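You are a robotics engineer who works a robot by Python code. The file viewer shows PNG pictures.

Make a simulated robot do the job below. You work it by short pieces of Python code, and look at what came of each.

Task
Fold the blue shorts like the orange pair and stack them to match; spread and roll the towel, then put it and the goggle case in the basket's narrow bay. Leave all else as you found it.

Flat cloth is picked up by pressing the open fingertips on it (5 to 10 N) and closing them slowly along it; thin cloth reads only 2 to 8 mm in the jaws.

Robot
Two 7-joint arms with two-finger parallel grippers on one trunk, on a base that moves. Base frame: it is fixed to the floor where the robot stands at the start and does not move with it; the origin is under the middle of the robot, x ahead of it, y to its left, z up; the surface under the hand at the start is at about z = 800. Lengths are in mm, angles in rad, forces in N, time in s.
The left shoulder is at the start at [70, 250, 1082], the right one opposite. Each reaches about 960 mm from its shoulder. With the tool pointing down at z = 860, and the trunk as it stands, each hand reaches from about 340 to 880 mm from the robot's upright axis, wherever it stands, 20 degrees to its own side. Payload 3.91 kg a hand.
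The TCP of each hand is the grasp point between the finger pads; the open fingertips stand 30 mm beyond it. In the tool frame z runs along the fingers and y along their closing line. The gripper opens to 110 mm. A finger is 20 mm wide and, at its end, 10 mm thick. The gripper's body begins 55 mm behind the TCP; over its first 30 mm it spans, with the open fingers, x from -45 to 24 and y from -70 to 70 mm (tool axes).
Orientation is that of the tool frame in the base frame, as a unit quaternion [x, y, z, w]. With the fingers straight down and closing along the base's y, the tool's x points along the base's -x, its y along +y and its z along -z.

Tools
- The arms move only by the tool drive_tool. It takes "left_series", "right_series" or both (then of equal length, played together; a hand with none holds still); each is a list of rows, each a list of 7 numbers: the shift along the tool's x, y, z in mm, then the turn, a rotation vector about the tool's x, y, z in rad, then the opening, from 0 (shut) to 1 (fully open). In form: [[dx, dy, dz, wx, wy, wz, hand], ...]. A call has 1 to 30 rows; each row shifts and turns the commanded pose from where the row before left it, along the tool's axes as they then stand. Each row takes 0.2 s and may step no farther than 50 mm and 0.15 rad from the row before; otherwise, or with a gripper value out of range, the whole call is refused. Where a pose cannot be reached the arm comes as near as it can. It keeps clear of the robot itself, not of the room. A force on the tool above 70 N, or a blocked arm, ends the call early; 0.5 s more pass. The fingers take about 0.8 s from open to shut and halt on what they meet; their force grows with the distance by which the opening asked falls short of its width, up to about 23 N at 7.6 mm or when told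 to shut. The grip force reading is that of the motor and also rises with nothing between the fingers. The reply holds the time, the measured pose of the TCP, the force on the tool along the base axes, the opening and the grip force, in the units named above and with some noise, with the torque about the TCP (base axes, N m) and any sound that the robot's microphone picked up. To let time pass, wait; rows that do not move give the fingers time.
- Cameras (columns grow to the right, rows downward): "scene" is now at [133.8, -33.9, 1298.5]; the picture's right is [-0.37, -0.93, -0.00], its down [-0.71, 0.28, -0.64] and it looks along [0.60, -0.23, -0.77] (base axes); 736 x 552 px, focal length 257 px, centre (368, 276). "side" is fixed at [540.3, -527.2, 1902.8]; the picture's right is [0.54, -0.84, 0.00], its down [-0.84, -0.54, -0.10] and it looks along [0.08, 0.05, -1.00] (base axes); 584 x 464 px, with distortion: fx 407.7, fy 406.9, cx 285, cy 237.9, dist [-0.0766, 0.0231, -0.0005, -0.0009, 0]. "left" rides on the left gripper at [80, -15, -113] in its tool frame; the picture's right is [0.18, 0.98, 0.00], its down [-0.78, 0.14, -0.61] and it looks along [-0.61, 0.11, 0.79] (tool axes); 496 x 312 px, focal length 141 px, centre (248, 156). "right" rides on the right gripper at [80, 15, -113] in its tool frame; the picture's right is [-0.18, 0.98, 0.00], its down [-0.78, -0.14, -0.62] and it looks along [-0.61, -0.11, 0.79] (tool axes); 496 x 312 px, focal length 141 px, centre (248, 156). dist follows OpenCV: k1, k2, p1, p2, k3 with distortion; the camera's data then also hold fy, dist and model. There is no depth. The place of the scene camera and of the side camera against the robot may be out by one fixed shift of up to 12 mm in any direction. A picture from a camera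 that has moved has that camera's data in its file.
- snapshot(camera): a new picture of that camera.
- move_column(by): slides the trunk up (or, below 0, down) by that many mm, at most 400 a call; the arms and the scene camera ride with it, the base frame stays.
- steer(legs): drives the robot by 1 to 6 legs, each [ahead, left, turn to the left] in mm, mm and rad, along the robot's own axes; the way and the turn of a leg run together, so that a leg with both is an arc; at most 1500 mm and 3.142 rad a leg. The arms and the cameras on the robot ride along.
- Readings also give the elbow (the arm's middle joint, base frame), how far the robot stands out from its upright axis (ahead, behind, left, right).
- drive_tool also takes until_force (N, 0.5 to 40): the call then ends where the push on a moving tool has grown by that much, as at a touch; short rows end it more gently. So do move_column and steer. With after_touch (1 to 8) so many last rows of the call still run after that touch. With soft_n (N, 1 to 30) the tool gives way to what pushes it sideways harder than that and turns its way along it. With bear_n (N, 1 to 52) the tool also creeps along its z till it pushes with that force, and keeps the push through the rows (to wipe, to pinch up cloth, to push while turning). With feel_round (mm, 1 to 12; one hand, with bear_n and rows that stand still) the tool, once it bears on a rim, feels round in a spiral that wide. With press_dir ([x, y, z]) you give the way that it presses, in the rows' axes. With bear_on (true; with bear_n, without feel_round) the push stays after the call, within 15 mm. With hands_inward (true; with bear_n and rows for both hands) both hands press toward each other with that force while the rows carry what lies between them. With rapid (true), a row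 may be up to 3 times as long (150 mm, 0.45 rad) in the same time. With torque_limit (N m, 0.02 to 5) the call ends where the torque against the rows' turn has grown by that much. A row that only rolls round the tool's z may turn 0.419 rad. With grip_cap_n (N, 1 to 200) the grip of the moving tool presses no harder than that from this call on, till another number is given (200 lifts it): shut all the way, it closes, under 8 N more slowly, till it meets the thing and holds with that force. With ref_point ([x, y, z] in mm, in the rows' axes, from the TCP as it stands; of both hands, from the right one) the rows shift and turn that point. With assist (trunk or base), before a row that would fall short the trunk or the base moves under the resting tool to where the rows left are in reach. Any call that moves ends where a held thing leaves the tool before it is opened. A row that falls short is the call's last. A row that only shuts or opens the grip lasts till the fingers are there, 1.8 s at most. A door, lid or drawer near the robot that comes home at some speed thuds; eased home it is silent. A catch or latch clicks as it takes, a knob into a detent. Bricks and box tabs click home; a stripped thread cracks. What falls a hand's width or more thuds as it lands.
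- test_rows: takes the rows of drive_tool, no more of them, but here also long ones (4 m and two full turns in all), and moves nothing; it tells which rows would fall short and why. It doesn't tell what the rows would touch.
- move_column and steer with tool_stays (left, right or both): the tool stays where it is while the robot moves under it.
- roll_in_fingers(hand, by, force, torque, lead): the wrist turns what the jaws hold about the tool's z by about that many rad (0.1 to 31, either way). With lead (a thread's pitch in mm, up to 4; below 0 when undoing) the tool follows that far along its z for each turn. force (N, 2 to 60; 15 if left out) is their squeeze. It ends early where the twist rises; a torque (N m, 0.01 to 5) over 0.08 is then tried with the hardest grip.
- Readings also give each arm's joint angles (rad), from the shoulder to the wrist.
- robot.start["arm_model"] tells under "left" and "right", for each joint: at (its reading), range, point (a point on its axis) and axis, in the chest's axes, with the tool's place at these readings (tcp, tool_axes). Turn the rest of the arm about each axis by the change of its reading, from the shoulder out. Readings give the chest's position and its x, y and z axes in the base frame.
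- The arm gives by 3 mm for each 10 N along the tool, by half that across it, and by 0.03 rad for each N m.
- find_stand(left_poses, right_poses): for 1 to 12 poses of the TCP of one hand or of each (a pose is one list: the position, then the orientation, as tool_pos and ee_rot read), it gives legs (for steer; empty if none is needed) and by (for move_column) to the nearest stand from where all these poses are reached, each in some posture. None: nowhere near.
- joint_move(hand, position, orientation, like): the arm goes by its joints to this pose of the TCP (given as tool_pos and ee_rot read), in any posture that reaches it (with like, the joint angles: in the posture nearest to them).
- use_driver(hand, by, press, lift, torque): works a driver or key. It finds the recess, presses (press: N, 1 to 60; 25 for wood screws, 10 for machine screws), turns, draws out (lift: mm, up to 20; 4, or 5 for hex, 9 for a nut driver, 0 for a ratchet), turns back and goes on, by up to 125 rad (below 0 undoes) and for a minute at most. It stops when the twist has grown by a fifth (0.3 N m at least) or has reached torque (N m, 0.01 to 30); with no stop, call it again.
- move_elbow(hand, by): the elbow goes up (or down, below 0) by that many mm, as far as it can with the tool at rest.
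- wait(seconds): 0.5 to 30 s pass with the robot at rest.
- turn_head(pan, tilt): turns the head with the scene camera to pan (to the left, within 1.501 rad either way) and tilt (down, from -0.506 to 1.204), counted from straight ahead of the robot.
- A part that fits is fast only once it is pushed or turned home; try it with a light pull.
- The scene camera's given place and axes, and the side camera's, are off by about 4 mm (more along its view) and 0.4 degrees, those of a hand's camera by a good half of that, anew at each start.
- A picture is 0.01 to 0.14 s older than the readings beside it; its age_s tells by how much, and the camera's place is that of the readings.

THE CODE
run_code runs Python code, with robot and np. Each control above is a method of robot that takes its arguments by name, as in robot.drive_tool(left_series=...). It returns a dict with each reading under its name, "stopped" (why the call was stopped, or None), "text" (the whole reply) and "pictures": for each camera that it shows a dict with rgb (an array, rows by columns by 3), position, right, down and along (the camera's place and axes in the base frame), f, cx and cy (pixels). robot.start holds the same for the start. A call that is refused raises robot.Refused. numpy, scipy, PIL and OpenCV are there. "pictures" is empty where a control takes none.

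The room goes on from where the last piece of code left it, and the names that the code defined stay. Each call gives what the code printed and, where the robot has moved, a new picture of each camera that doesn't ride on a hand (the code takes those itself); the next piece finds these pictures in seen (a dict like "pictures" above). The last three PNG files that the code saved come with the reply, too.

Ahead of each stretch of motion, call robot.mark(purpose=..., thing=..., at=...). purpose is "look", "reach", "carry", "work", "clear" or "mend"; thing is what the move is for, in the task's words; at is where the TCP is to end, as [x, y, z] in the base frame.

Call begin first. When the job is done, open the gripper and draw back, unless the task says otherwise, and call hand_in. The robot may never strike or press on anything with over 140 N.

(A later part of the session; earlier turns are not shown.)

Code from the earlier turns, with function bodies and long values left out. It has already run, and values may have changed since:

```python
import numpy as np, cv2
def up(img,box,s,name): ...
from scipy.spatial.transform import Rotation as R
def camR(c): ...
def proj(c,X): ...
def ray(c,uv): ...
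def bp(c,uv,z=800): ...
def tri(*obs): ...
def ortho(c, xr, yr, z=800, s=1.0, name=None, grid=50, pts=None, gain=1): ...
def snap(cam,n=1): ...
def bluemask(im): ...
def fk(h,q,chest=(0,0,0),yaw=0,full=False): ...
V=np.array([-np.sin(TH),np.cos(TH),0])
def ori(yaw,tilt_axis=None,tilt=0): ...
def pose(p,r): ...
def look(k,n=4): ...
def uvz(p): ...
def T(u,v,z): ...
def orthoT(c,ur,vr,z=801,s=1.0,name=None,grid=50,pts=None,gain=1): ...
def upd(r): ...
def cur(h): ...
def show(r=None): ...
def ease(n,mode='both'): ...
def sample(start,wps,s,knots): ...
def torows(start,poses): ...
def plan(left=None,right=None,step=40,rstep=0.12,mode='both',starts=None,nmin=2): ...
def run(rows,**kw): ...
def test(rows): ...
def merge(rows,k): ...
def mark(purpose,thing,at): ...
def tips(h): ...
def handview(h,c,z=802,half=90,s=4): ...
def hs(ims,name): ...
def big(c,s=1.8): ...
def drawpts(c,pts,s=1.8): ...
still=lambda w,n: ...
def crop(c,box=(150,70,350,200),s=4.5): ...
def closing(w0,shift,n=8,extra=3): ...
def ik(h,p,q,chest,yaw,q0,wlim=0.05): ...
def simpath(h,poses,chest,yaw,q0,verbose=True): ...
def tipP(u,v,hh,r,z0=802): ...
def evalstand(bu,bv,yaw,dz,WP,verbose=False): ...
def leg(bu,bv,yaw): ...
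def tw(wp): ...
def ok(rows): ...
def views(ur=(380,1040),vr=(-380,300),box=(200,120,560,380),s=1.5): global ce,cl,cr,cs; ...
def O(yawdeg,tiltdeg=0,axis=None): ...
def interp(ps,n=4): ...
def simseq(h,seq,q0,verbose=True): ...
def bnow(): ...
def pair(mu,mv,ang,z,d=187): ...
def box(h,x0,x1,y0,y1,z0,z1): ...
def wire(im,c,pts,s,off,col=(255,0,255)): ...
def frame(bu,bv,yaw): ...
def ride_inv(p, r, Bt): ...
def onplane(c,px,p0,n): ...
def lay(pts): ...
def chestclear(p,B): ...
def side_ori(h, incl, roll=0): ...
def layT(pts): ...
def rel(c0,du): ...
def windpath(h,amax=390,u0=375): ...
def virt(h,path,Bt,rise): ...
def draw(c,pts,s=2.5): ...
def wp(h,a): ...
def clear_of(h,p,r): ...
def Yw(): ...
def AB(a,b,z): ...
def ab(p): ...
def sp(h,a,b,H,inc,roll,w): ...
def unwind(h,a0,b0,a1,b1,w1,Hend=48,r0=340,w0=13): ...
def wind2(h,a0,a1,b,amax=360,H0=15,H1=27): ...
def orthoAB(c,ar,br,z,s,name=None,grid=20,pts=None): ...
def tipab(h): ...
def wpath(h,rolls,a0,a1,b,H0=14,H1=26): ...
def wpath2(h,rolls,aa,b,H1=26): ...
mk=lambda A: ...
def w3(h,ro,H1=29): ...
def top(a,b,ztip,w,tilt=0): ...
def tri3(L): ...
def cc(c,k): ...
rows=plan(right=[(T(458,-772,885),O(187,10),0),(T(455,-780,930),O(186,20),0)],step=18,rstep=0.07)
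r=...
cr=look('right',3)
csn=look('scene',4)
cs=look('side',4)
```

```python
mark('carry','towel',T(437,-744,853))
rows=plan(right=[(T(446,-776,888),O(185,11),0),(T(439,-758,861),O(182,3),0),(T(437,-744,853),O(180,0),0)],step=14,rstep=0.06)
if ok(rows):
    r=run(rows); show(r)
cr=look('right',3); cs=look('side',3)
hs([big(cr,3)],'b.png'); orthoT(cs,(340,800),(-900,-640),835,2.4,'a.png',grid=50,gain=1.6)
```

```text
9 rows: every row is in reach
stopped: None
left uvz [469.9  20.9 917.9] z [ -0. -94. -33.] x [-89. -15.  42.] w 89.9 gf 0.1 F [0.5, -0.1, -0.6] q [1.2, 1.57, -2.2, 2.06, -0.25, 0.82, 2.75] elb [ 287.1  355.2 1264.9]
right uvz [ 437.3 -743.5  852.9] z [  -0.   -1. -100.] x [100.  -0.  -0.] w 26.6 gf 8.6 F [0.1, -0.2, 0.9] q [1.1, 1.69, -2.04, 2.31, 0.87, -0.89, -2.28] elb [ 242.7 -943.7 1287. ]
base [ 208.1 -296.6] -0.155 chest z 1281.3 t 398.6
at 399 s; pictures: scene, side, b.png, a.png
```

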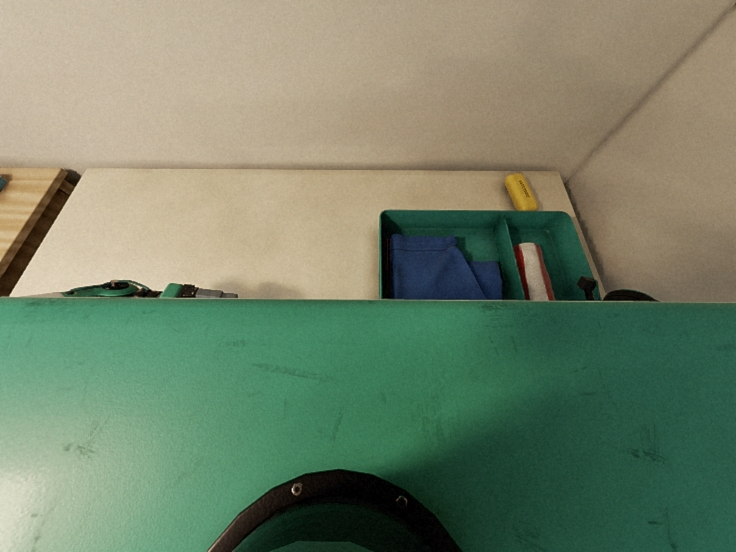

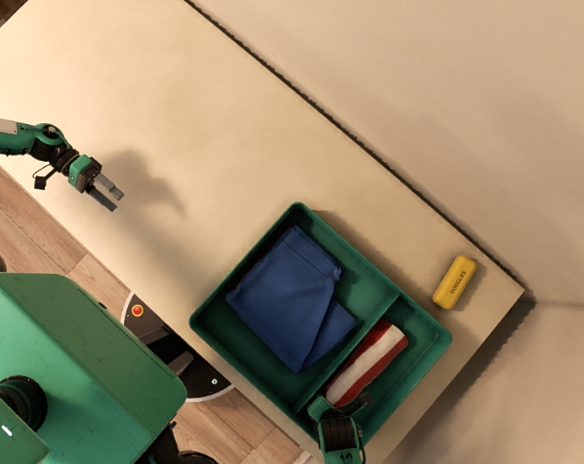

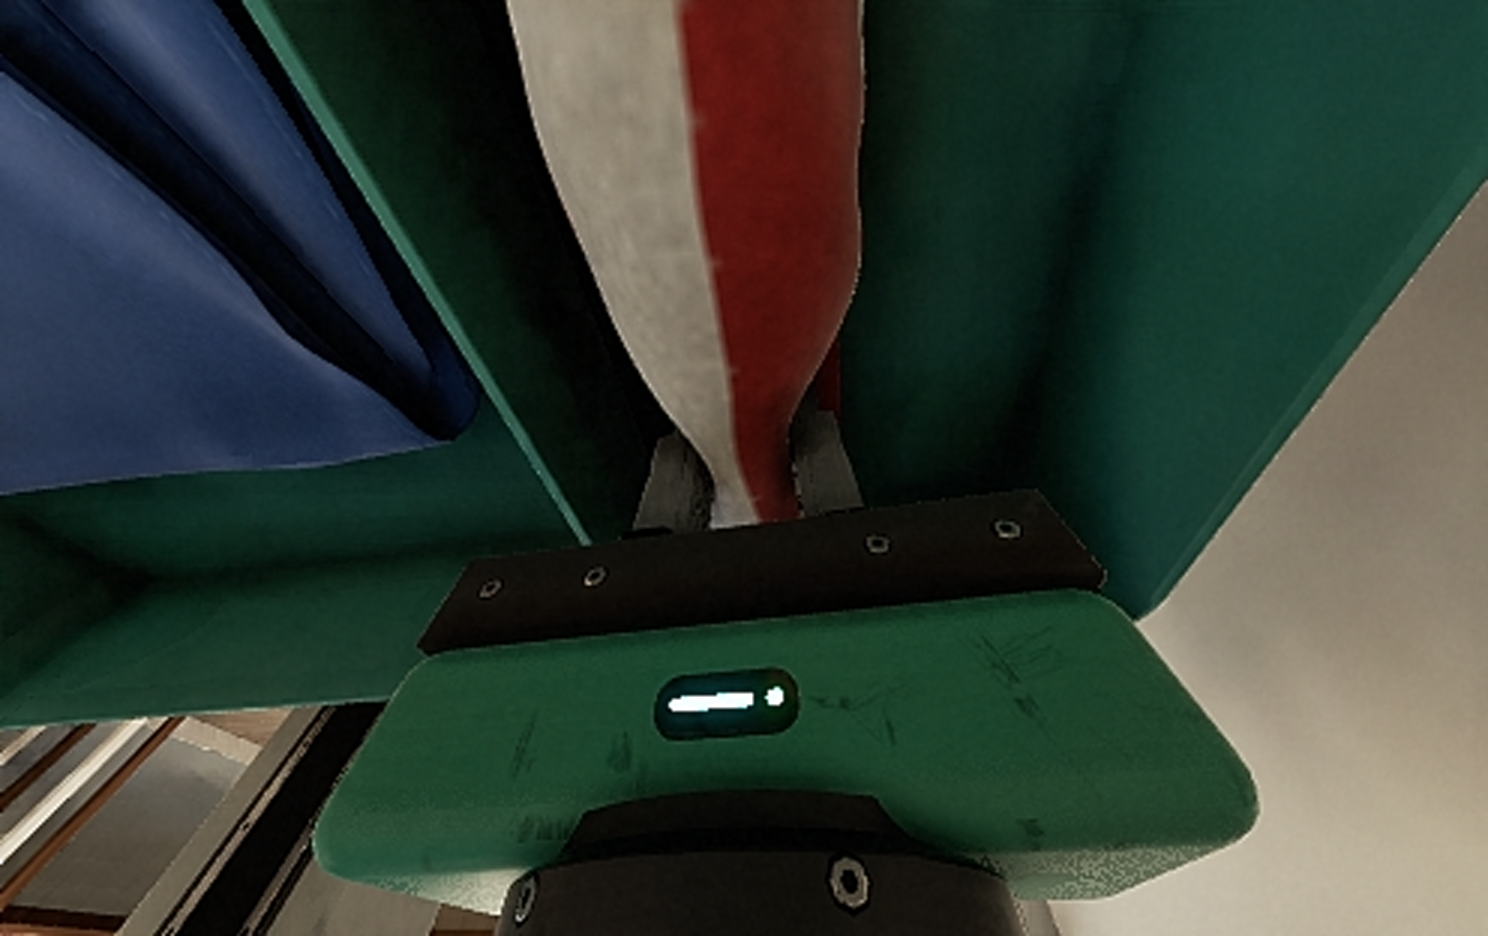

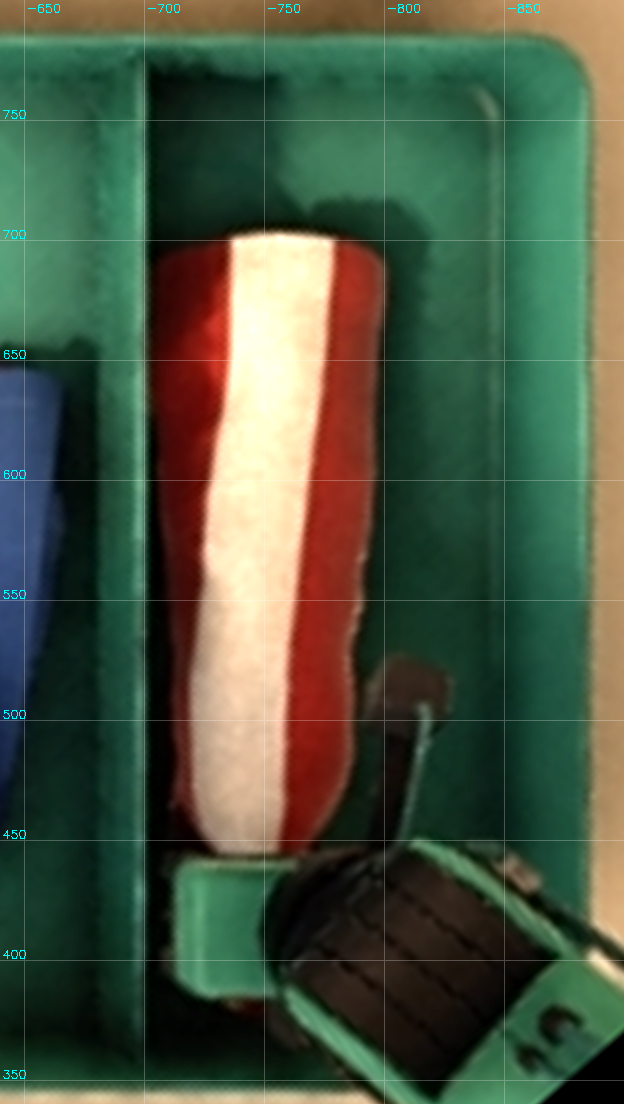

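```python
mark('clear','towel',T(445,-748,925))
rows=plan(right=[(T(437,-746,885),O(180),68),(T(445,-748,925),O(180),76)],step=20,starts={'right':(cur('right')[0],cur('right')[1],66)})
rows['right_series']=[[0,0,0,0,0,0,45/110],[0,0,0,0,0,0,66/110],[0,0,0,0,0,0,66/110]]+rows['right_series']
if ok(rows):
    r=run(rows,grip_cap_n=200); show(r)
cr=look('right',3); cs=look('side',3)
hs([big(cr,3)],'b.png'); orthoT(cs,(340,1010),(-900,-640),835,2.0,'a.png',grid=50,gain=1.6)
```

```text
9 rows: every row is in reach
stopped: None
left uvz [470.1  20.9 917.9] z [ -0. -94. -33.] x [-89. -15.  42.] w 89.9 gf 0.1 F [0.7, -0.2, -0.4] q [1.2, 1.57, -2.2, 2.05, -0.24, 0.82, 2.75] elb [ 289.   355.5 1264.9]
right uvz [ 445.1 -748.4  924.5] z [  -0.    0. -100.] x [100.  -0.  -0.] w 75.7 gf 0.1 F [0.3, 0.2, 0.1] q [1.21, 1.84, -1.92, 2.41, 1.07, -1.05, -2.45] elb [ 187.5 -935.1 1308.1]
base [ 208.1 -296.6] -0.155 chest z 1282.3 t 401.3
at 401 s; pictures: scene, side, b.png, a.png
```

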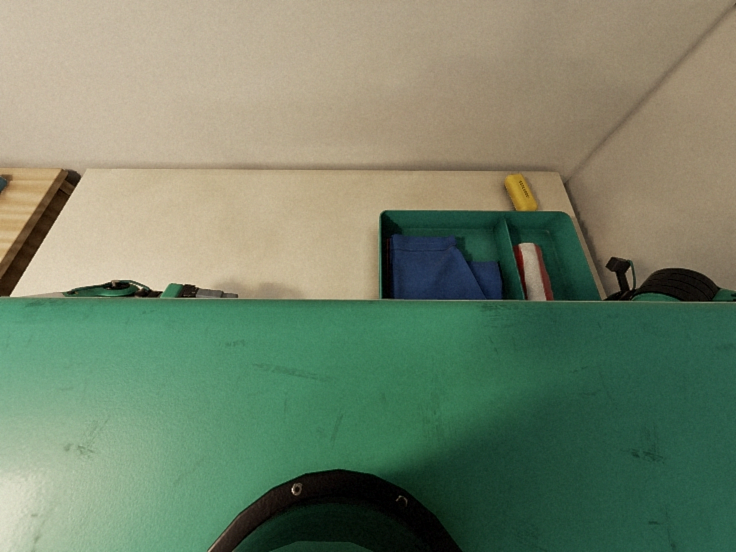

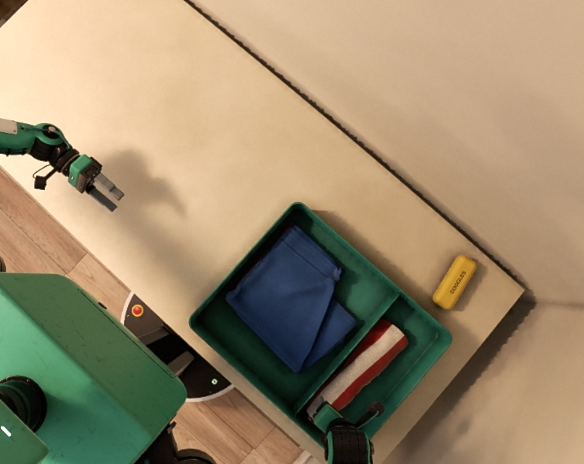

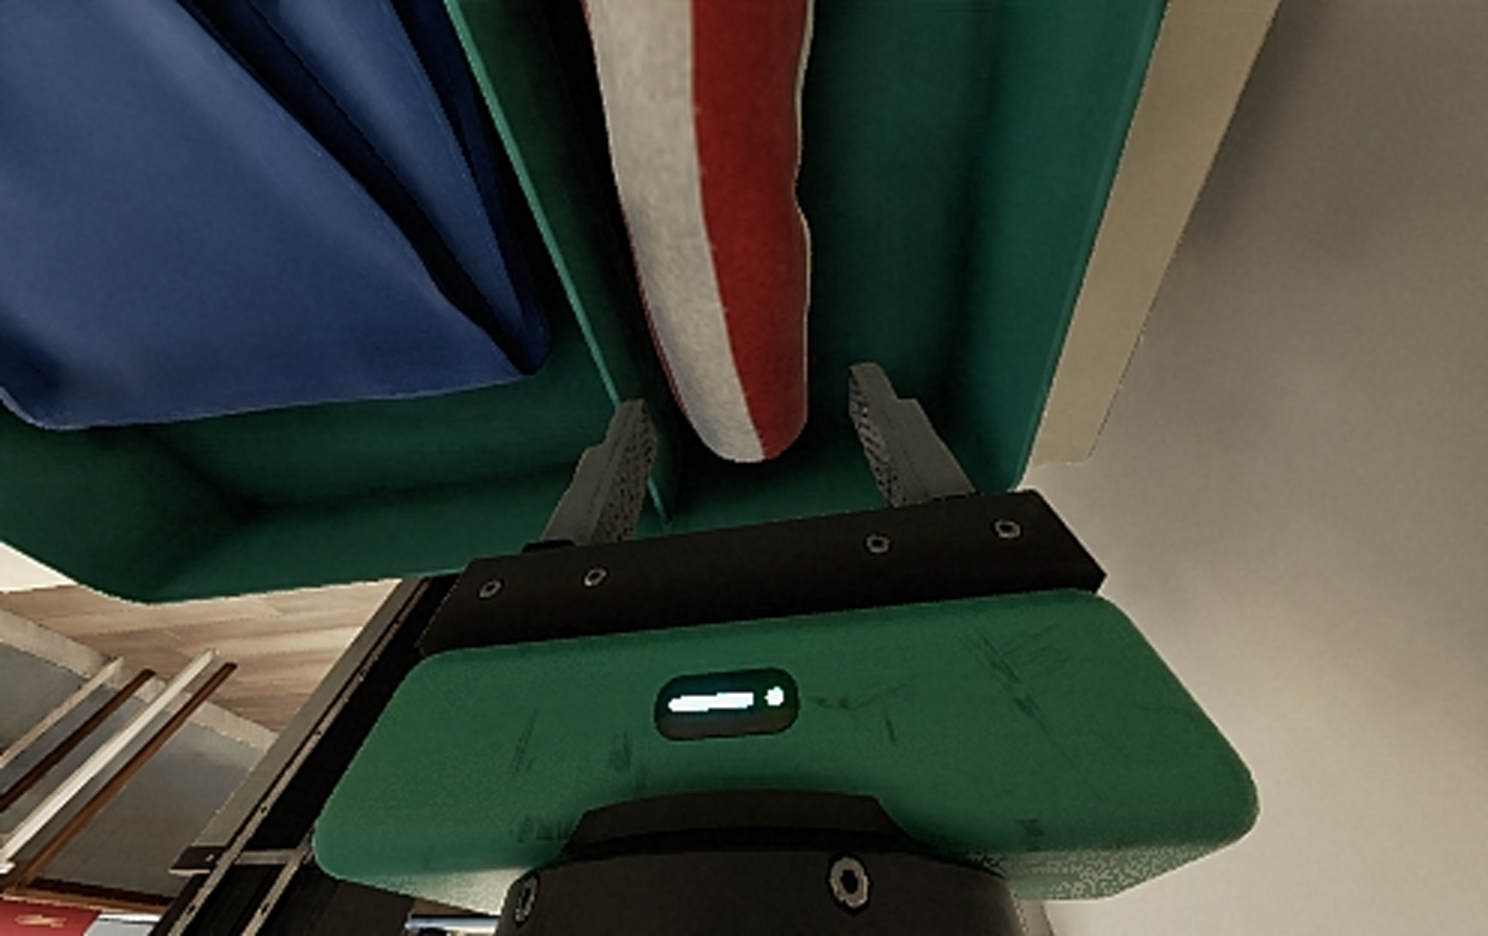

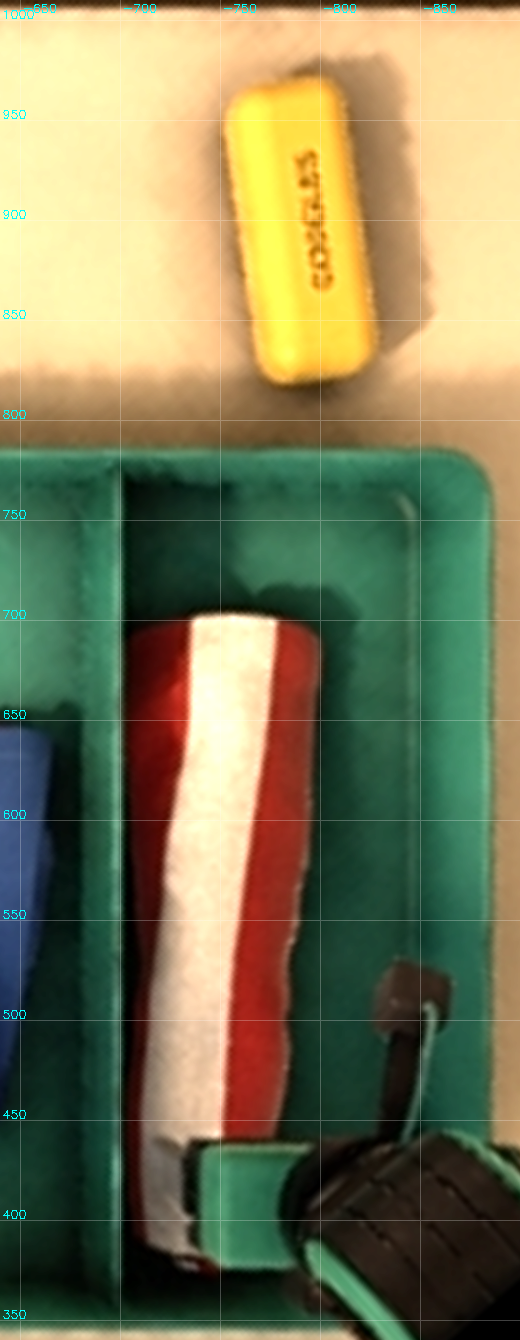

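```python
for yaw,tilt in [(187,0),(184,0),(182,0),(187,-8),(187,-14),(184,-8)]:
    print(yaw,tilt)
    rows=plan(right=[(T(740,-778,938),O(182,tilt/2),84),(T(888,-792,925),O(yaw,tilt),88),(T(893,-794,846),O(yaw,tilt),88)],step=40)
    ok(rows)
```

```text
187 0
17 rows: right hand would fall short: row 14, 15, 16 (row 14: joint 7 at its end (1 is at the shoulder); short by 15.0 mm and 0.017 rad; another posture of the arm reaches the last pose; with assist the robot looks for a place from which the rows are in reach)
184 0
17 rows: right hand would fall short: row 15, 16 (row 15: joint 7 at its end (1 is at the shoulder); short by 28.0 mm and 0.0 rad; another posture of the arm reaches the last pose; with assist the robot looks for a place from which the rows are in reach)
182 0
17 rows: right hand would fall short: row 16 (row 16: joint 7 at its end (1 is at the shoulder); short by 29.0 mm and 0.0 rad; another posture of the arm reaches the last pose; with assist the robot looks for a place from which the rows are in reach)
187 -8
17 rows: right hand would fall short: row 15, 16 (row 15: joint 7 at its end (1 is at the shoulder); short by 15.0 mm and 0.0 rad; another posture of the arm reaches the last pose; with assist the robot looks for a place from which the rows are in reach)
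187 -14
17 rows: every row is in reach
184 -8
17 rows: every row is in reach
at 401 s; pictures: scene, side
```

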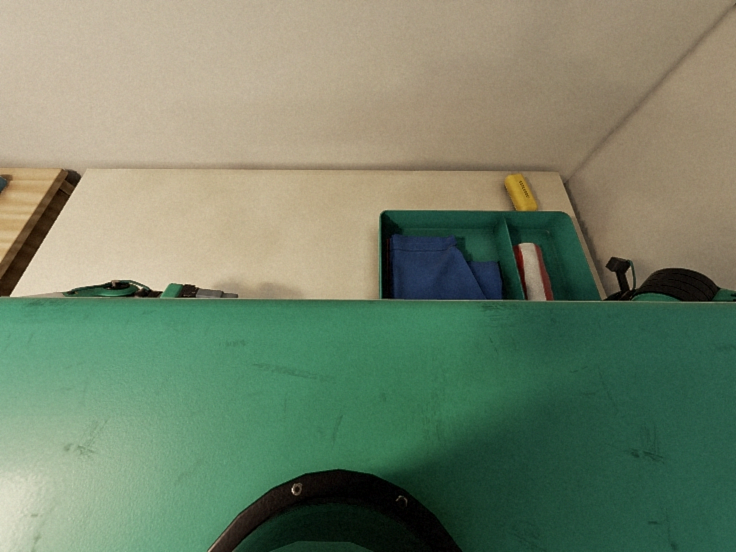

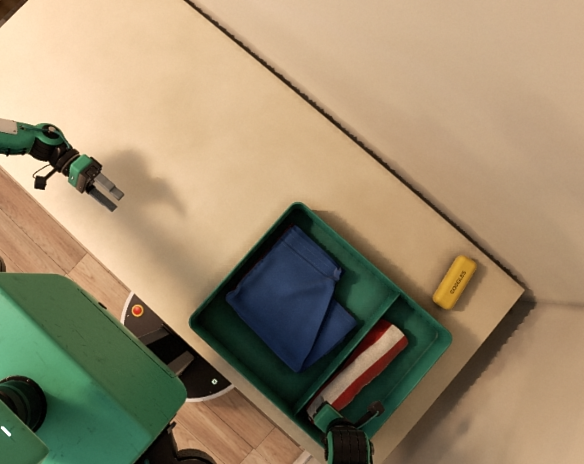

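```python
def OY(yaw,tilt):
    ax=R.from_rotvec([0,0,np.radians(yaw-180)]).apply(V)
    return O(yaw,tilt,ax)
for yaw,tilt in [(187,-14),(186,-12),(185,-10),(185,-12)]:
    print(yaw,tilt, np.round(uvz(OY(yaw,tilt).apply([0,1,0]))*100,1), np.round(uvz(OY(yaw,tilt).apply([0,0,1]))*100,1))
    W=[(T(740,-778,938),OY(182,tilt/2),84),(T(878,-795,925),OY(yaw,tilt),88),(T(895,-794,845),OY(yaw,tilt),88)]
    ok(plan(right=W,step=40))
    W2=W+[(T(885,-796,945),OY(yaw-2,tilt),50),(T(700,-808,948),OY(180,tilt),50),(T(490,-812,935),OY(180,tilt),50),(T(490,-812,852),OY(180,tilt),50)]
    ok(plan(right=W2,step=45))
```

```text
187 -14 [ 12.2 -99.3  -0. ] [ 24.    2.9 -97. ]
16 rows: right hand would fall short: row 15 (row 15: joint 7 at its end (1 is at the shoulder); short by 13.0 mm and 0.0 rad; another posture of the arm reaches the last pose; with assist the robot looks for a place from which the rows are in reach)
33 rows: right hand would fall short: row 8 (row 8: joint 7 at its end (1 is at the shoulder); short by 11.0 mm and 0.0 rad; another posture of the arm reaches the last pose; with assist the robot looks for a place from which the rows are in reach)
186 -12 [ 10.5 -99.5   0. ] [ 20.7   2.2 -97.8]
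16 rows: right hand would fall short: row 15 (row 15: joint 7 at its end (1 is at the shoulder); short by 7.0 mm and 0.0 rad; another posture of the arm reaches the last pose; with assist the robot looks for a place from which the rows are in reach)
33 rows: right hand would fall short: row 8 (row 8: joint 7 at its end (1 is at the shoulder); short by 5.0 mm and 0.0 rad; another posture of the arm reaches the last pose; with assist the robot looks for a place from which the rows are in reach)
185 -10 [  8.7 -99.6  -0. ] [ 17.3   1.5 -98.5]
16 rows: every row is in reach
33 rows: every row is in reach
185 -12 [  8.7 -99.6  -0. ] [ 20.7   1.8 -97.8]
16 rows: every row is in reach
33 rows: every row is in reach
at 401 s; pictures: scene, side
```

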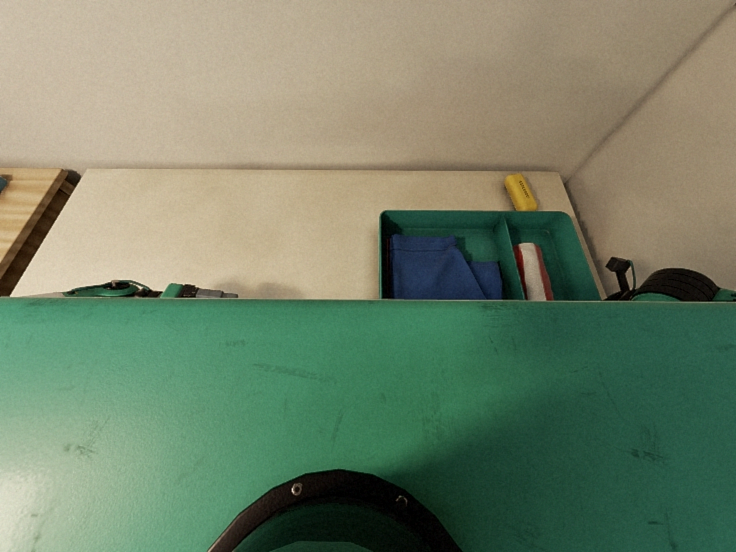

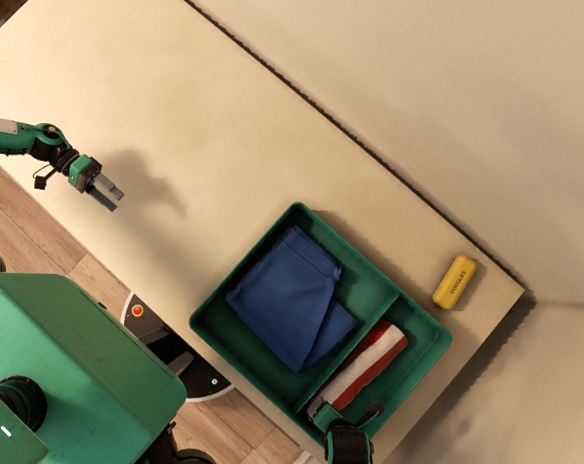

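```python
QG=OY(184,-11)
mark('reach','goggle case',T(893,-795,848))
rows=plan(right=[(T(740,-778,938),OY(182,-6),84),(T(855,-796,932),QG,88),(T(881,-796,908),QG,88)],step=40)
if ok(rows):
    r=run(rows); show(r)
cr=look('right',3); cs=look('side',3)
hs([big(cr,3)],'b.png'); orthoT(cs,(340,1010),(-900,-640),835,2.0,'a.png',grid=50,gain=1.6)
orthoT(cr,(760,1010),(-900,-690),835,3.0,'c.png',grid=25)
```

```text
13 rows: every row is in reach
stopped: None
left uvz [469.7  20.8 918.1] z [ -0. -94. -33.] x [-89. -15.  42.] w 89.9 gf 0.1 F [0.7, 0.2, -0.3] q [1.2, 1.58, -2.2, 2.06, -0.25, 0.82, 2.75] elb [ 286.1  355.2 1264.9]
right uvz [ 880.6 -795.3  909.1] z [ 19.   2. -98.] x [98.  7. 19.] w 86.9 gf 0.0 F [0.0, -0.2, 0.1] q [1.35, 0.99, -1.71, 1.25, 1.52, -1.03, -2.93] elb [ 502.3 -870.1 1226. ]
base [ 208.1 -296.6] -0.155 chest z 1281.2 t 404.3
at 404 s; pictures: scene, side, b.png, a.png, c.png
```

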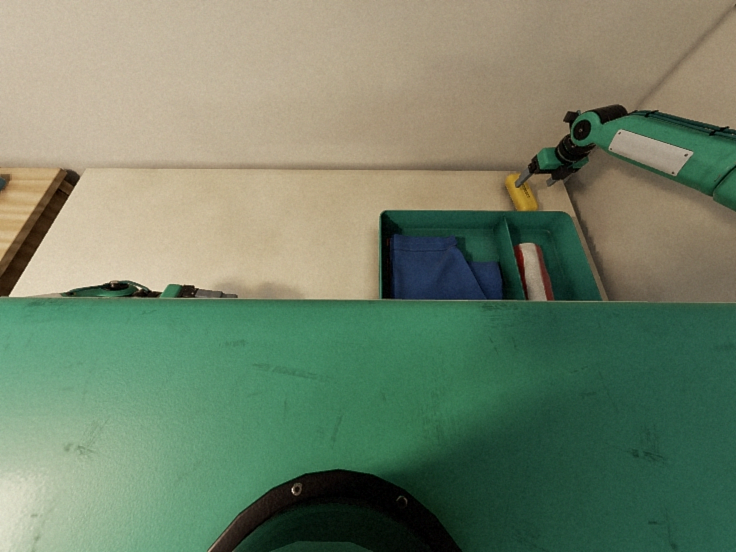

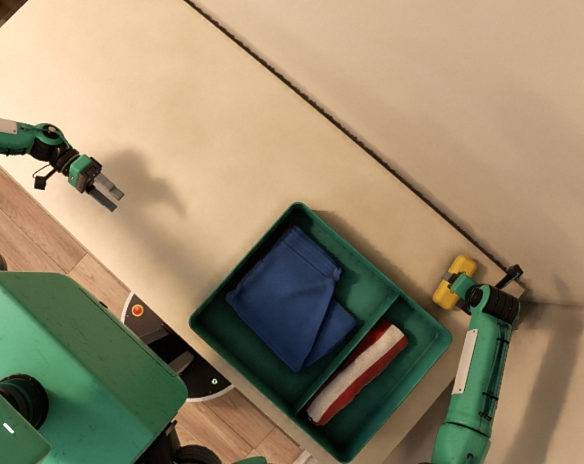

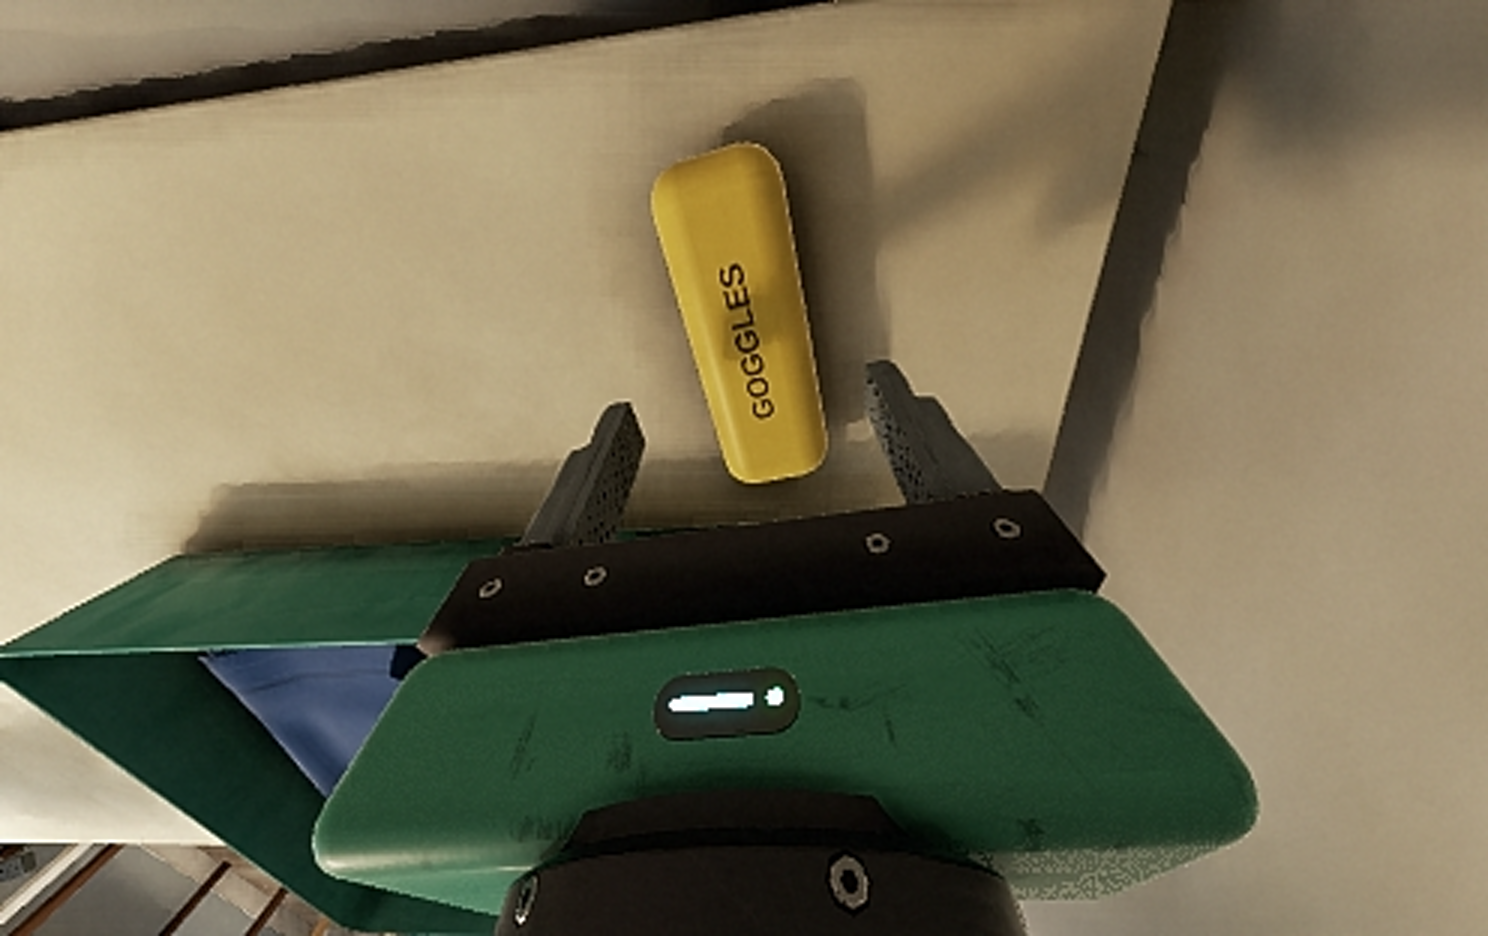

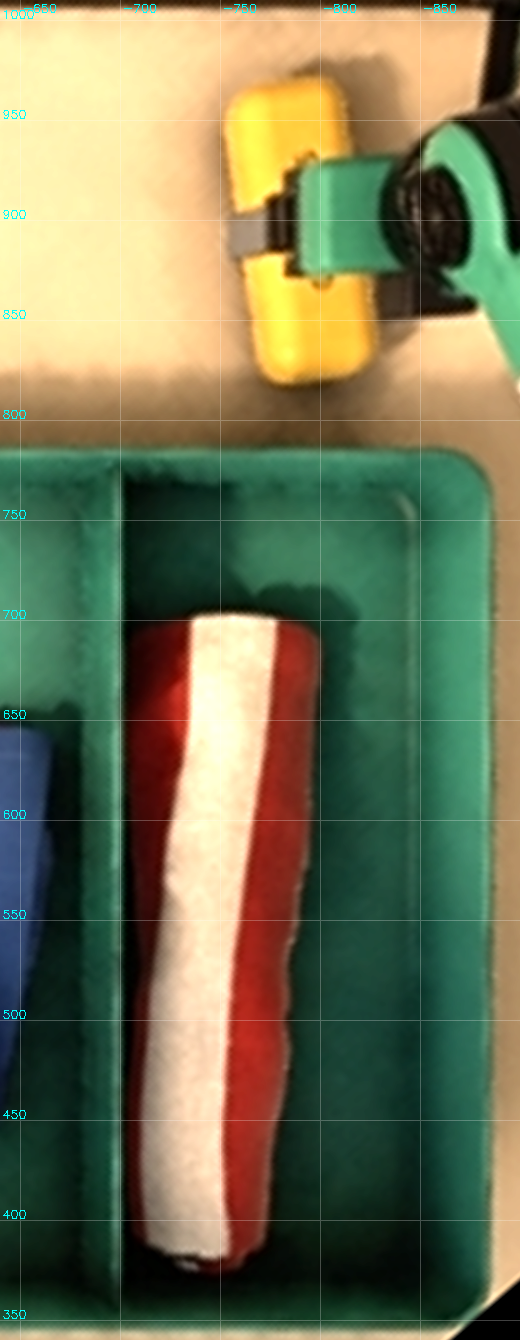

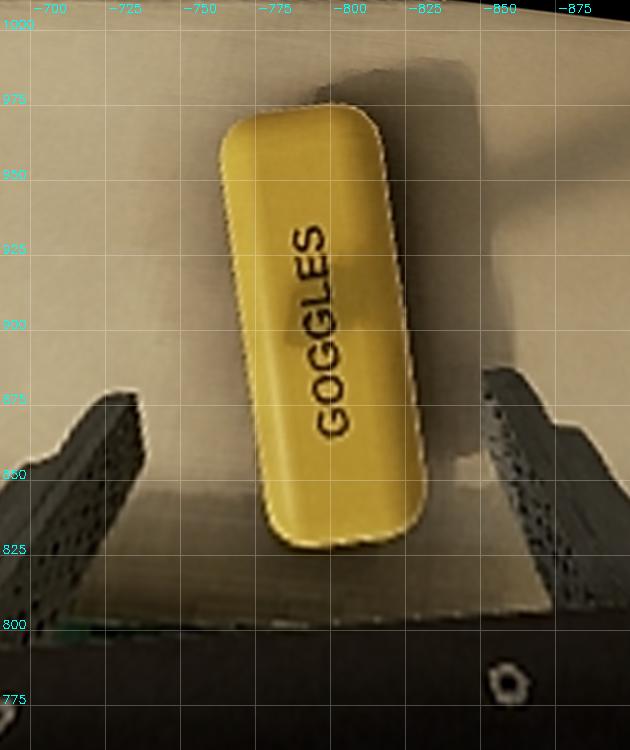

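```python
mark('reach','goggle case',T(895,-796,848))
rows=plan(right=[(T(895,-796,848),QG,84)],step=20)
rows['right_series']+= [[0,0,0,0,0,0,84/110],[0,0,0,0,0,0,0.0],[0,0,0,0,0,0,0.0]]
if ok(rows):
    r=run(rows,grip_cap_n=16); show(r)
cr=look('right',3); cs=look('side',3)
hs([big(cr,3)],'b.png'); orthoT(cs,(340,1010),(-900,-640),835,2.0,'a.png',grid=50,gain=1.6)
orthoT(cr,(760,1010),(-900,-690),835,3.0,'c.png',grid=25)
```

```text
8 rows: every row is in reach
stopped: None
left uvz [469.9  21.  917.9] z [ -0. -94. -33.] x [-89. -15.  42.] w 89.9 gf 0.0 F [0.7, 0.2, -0.4] q [1.2, 1.57, -2.2, 2.06, -0.25, 0.82, 2.75] elb [ 286.1  355.2 1264.9]
right uvz [ 896.1 -795.9  847.7] z [ 19.   1. -98.] x [98.  7. 19.] w 55.9 gf 14.3 F [0.3, -0.6, 0.0] q [1.24, 0.9, -1.7, 1.08, 1.52, -0.94, -2.99] elb [ 523.6 -845.7 1193. ]
base [ 208.1 -296.6] -0.155 chest z 1281.2 t 407.1
at 407 s; pictures: scene, side, b.png, a.png, c.png
```

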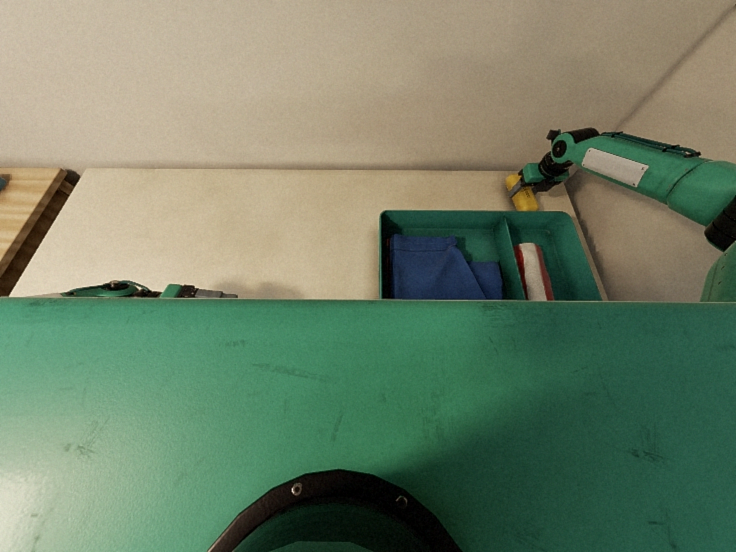

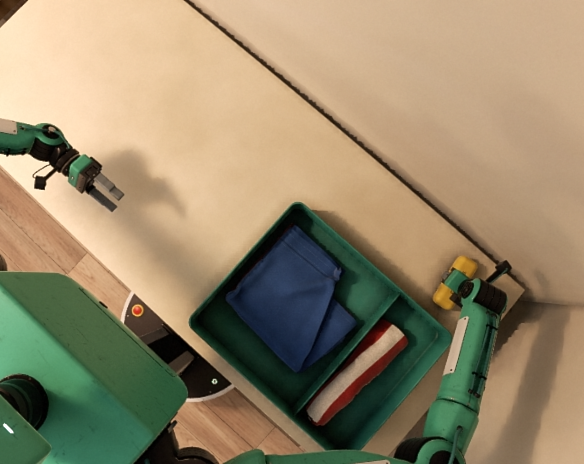

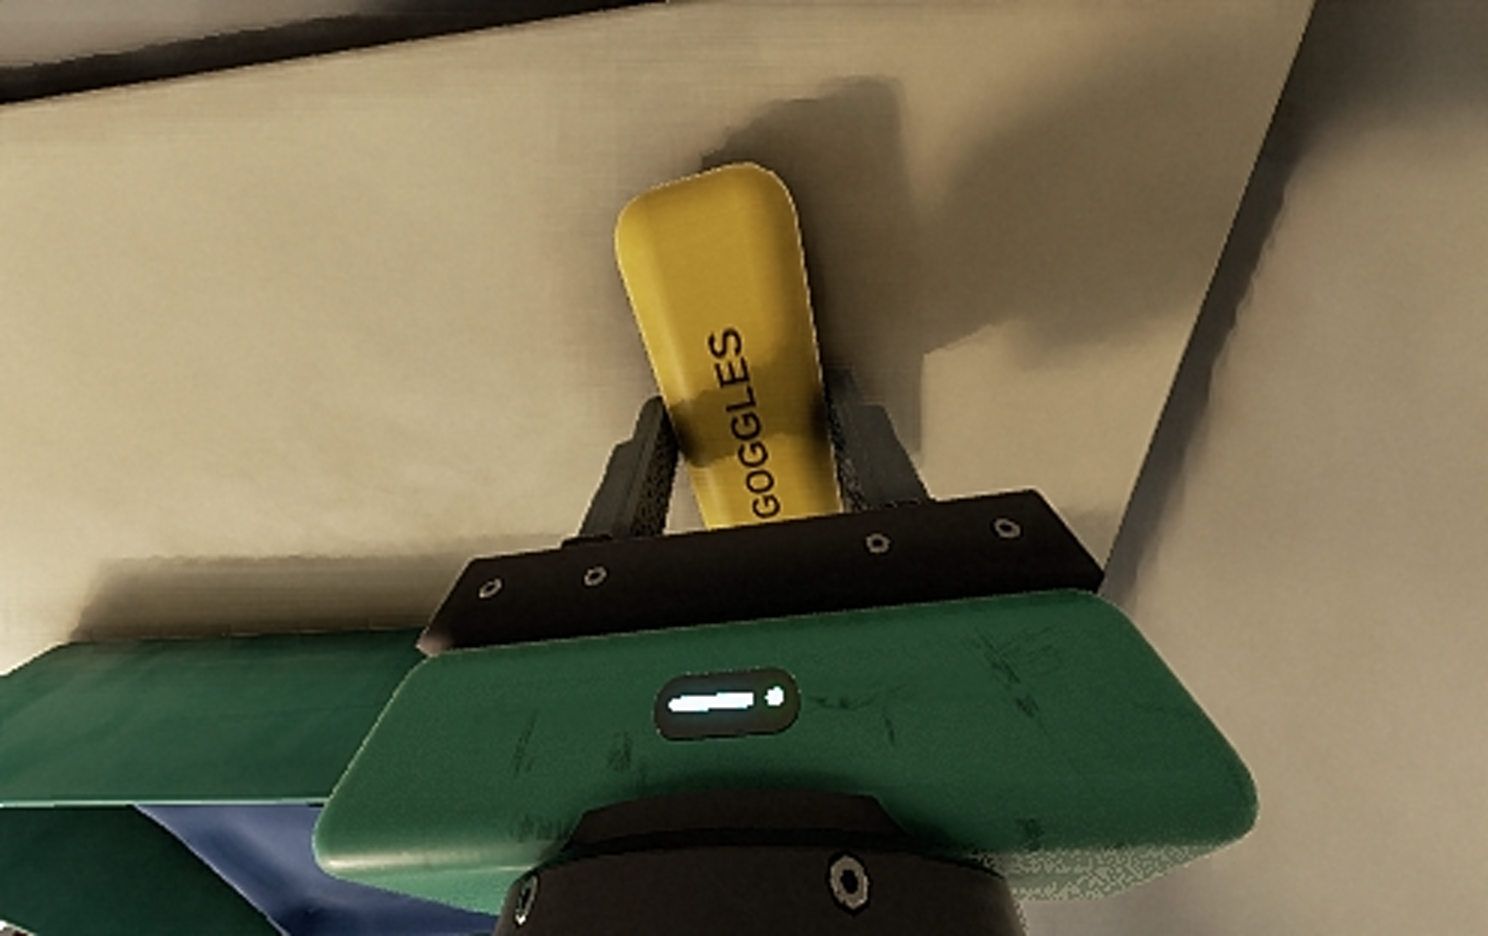

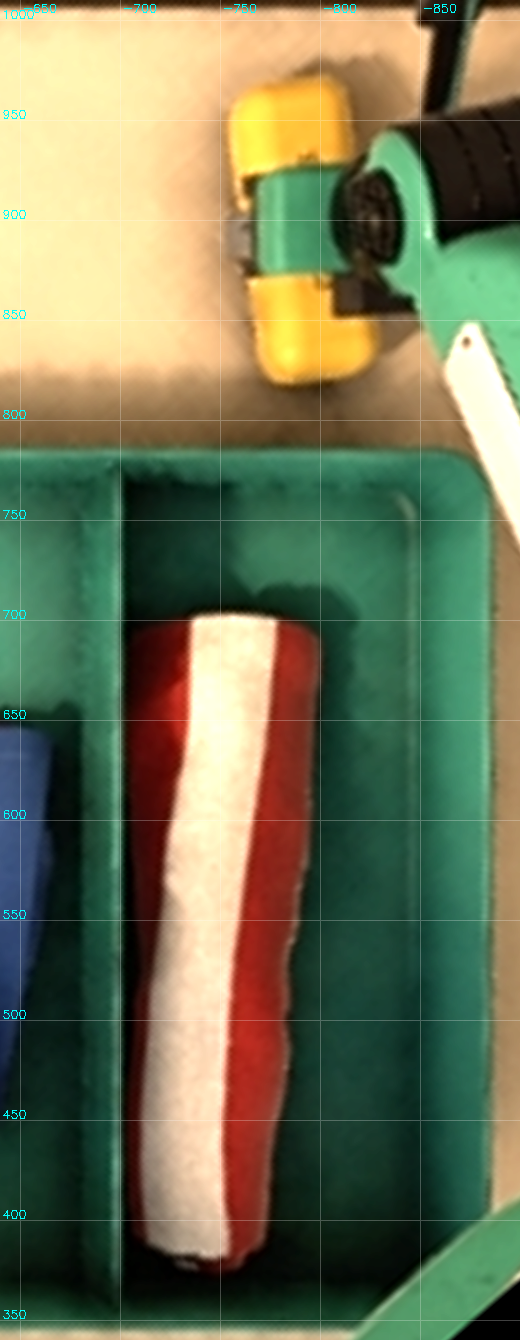

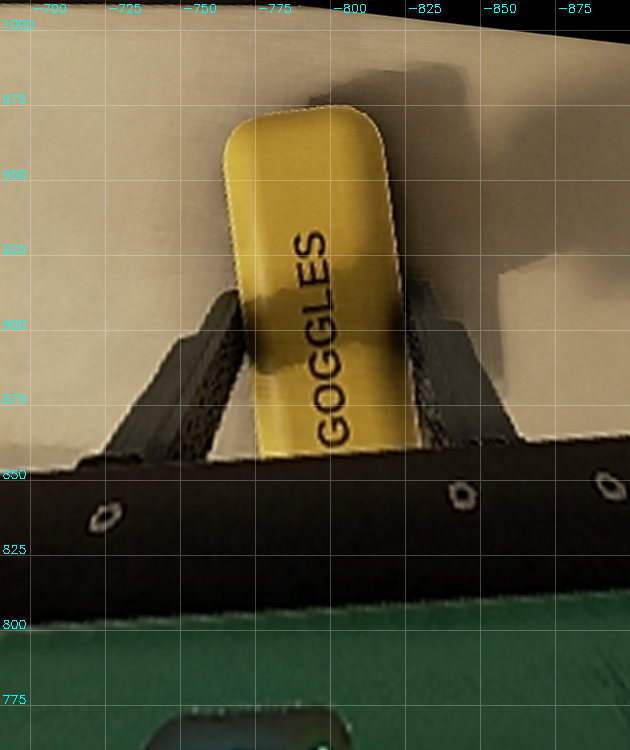

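```python
QP=OY(179,-11)
mark('carry','goggle case',T(480,-812,853))
rows=plan(right=[(T(892,-796,905),OY(183,-11),0),(T(868,-798,950),OY(182,-11),0),(T(700,-807,955),QP,0),(T(520,-812,945),QP,0),(T(484,-812,922),QP,0)],step=35)
if ok(rows):
    r=run(rows); show(r)
cr=look('right',3); cs=look('side',3)
hs([big(cr,3)],'b.png'); orthoT(cs,(340,800),(-900,-640),835,2.4,'a.png',grid=50,gain=1.6)
orthoT(cr,(350,640),(-900,-660),882,3.0,'c.png',grid=25,gain=1.5)
```

```text
17 rows: every row is in reach
stopped: None
left uvz [470.1  20.7 917.9] z [ -0. -94. -33.] x [-89. -15.  42.] w 89.9 gf 0.1 F [0.7, 0.1, -0.2] q [1.2, 1.57, -2.2, 2.05, -0.24, 0.82, 2.75] elb [ 288.8  355.7 1264.8]
right uvz [ 483.4 -814.3  920.4] z [ 19.   0. -98.] x [98. -1. 19.] w 55.9 gf 14.7 F [0.4, -0.4, -0.9] q [1.26, 1.92, -1.94, 2.26, 1.08, -0.83, -2.63] elb [ 158.  -926.5 1312. ]
base [ 208.1 -296.6] -0.155 chest z 1282.2 t 410.9
at 411 s; pictures: scene, side, b.png, a.png, c.png
```

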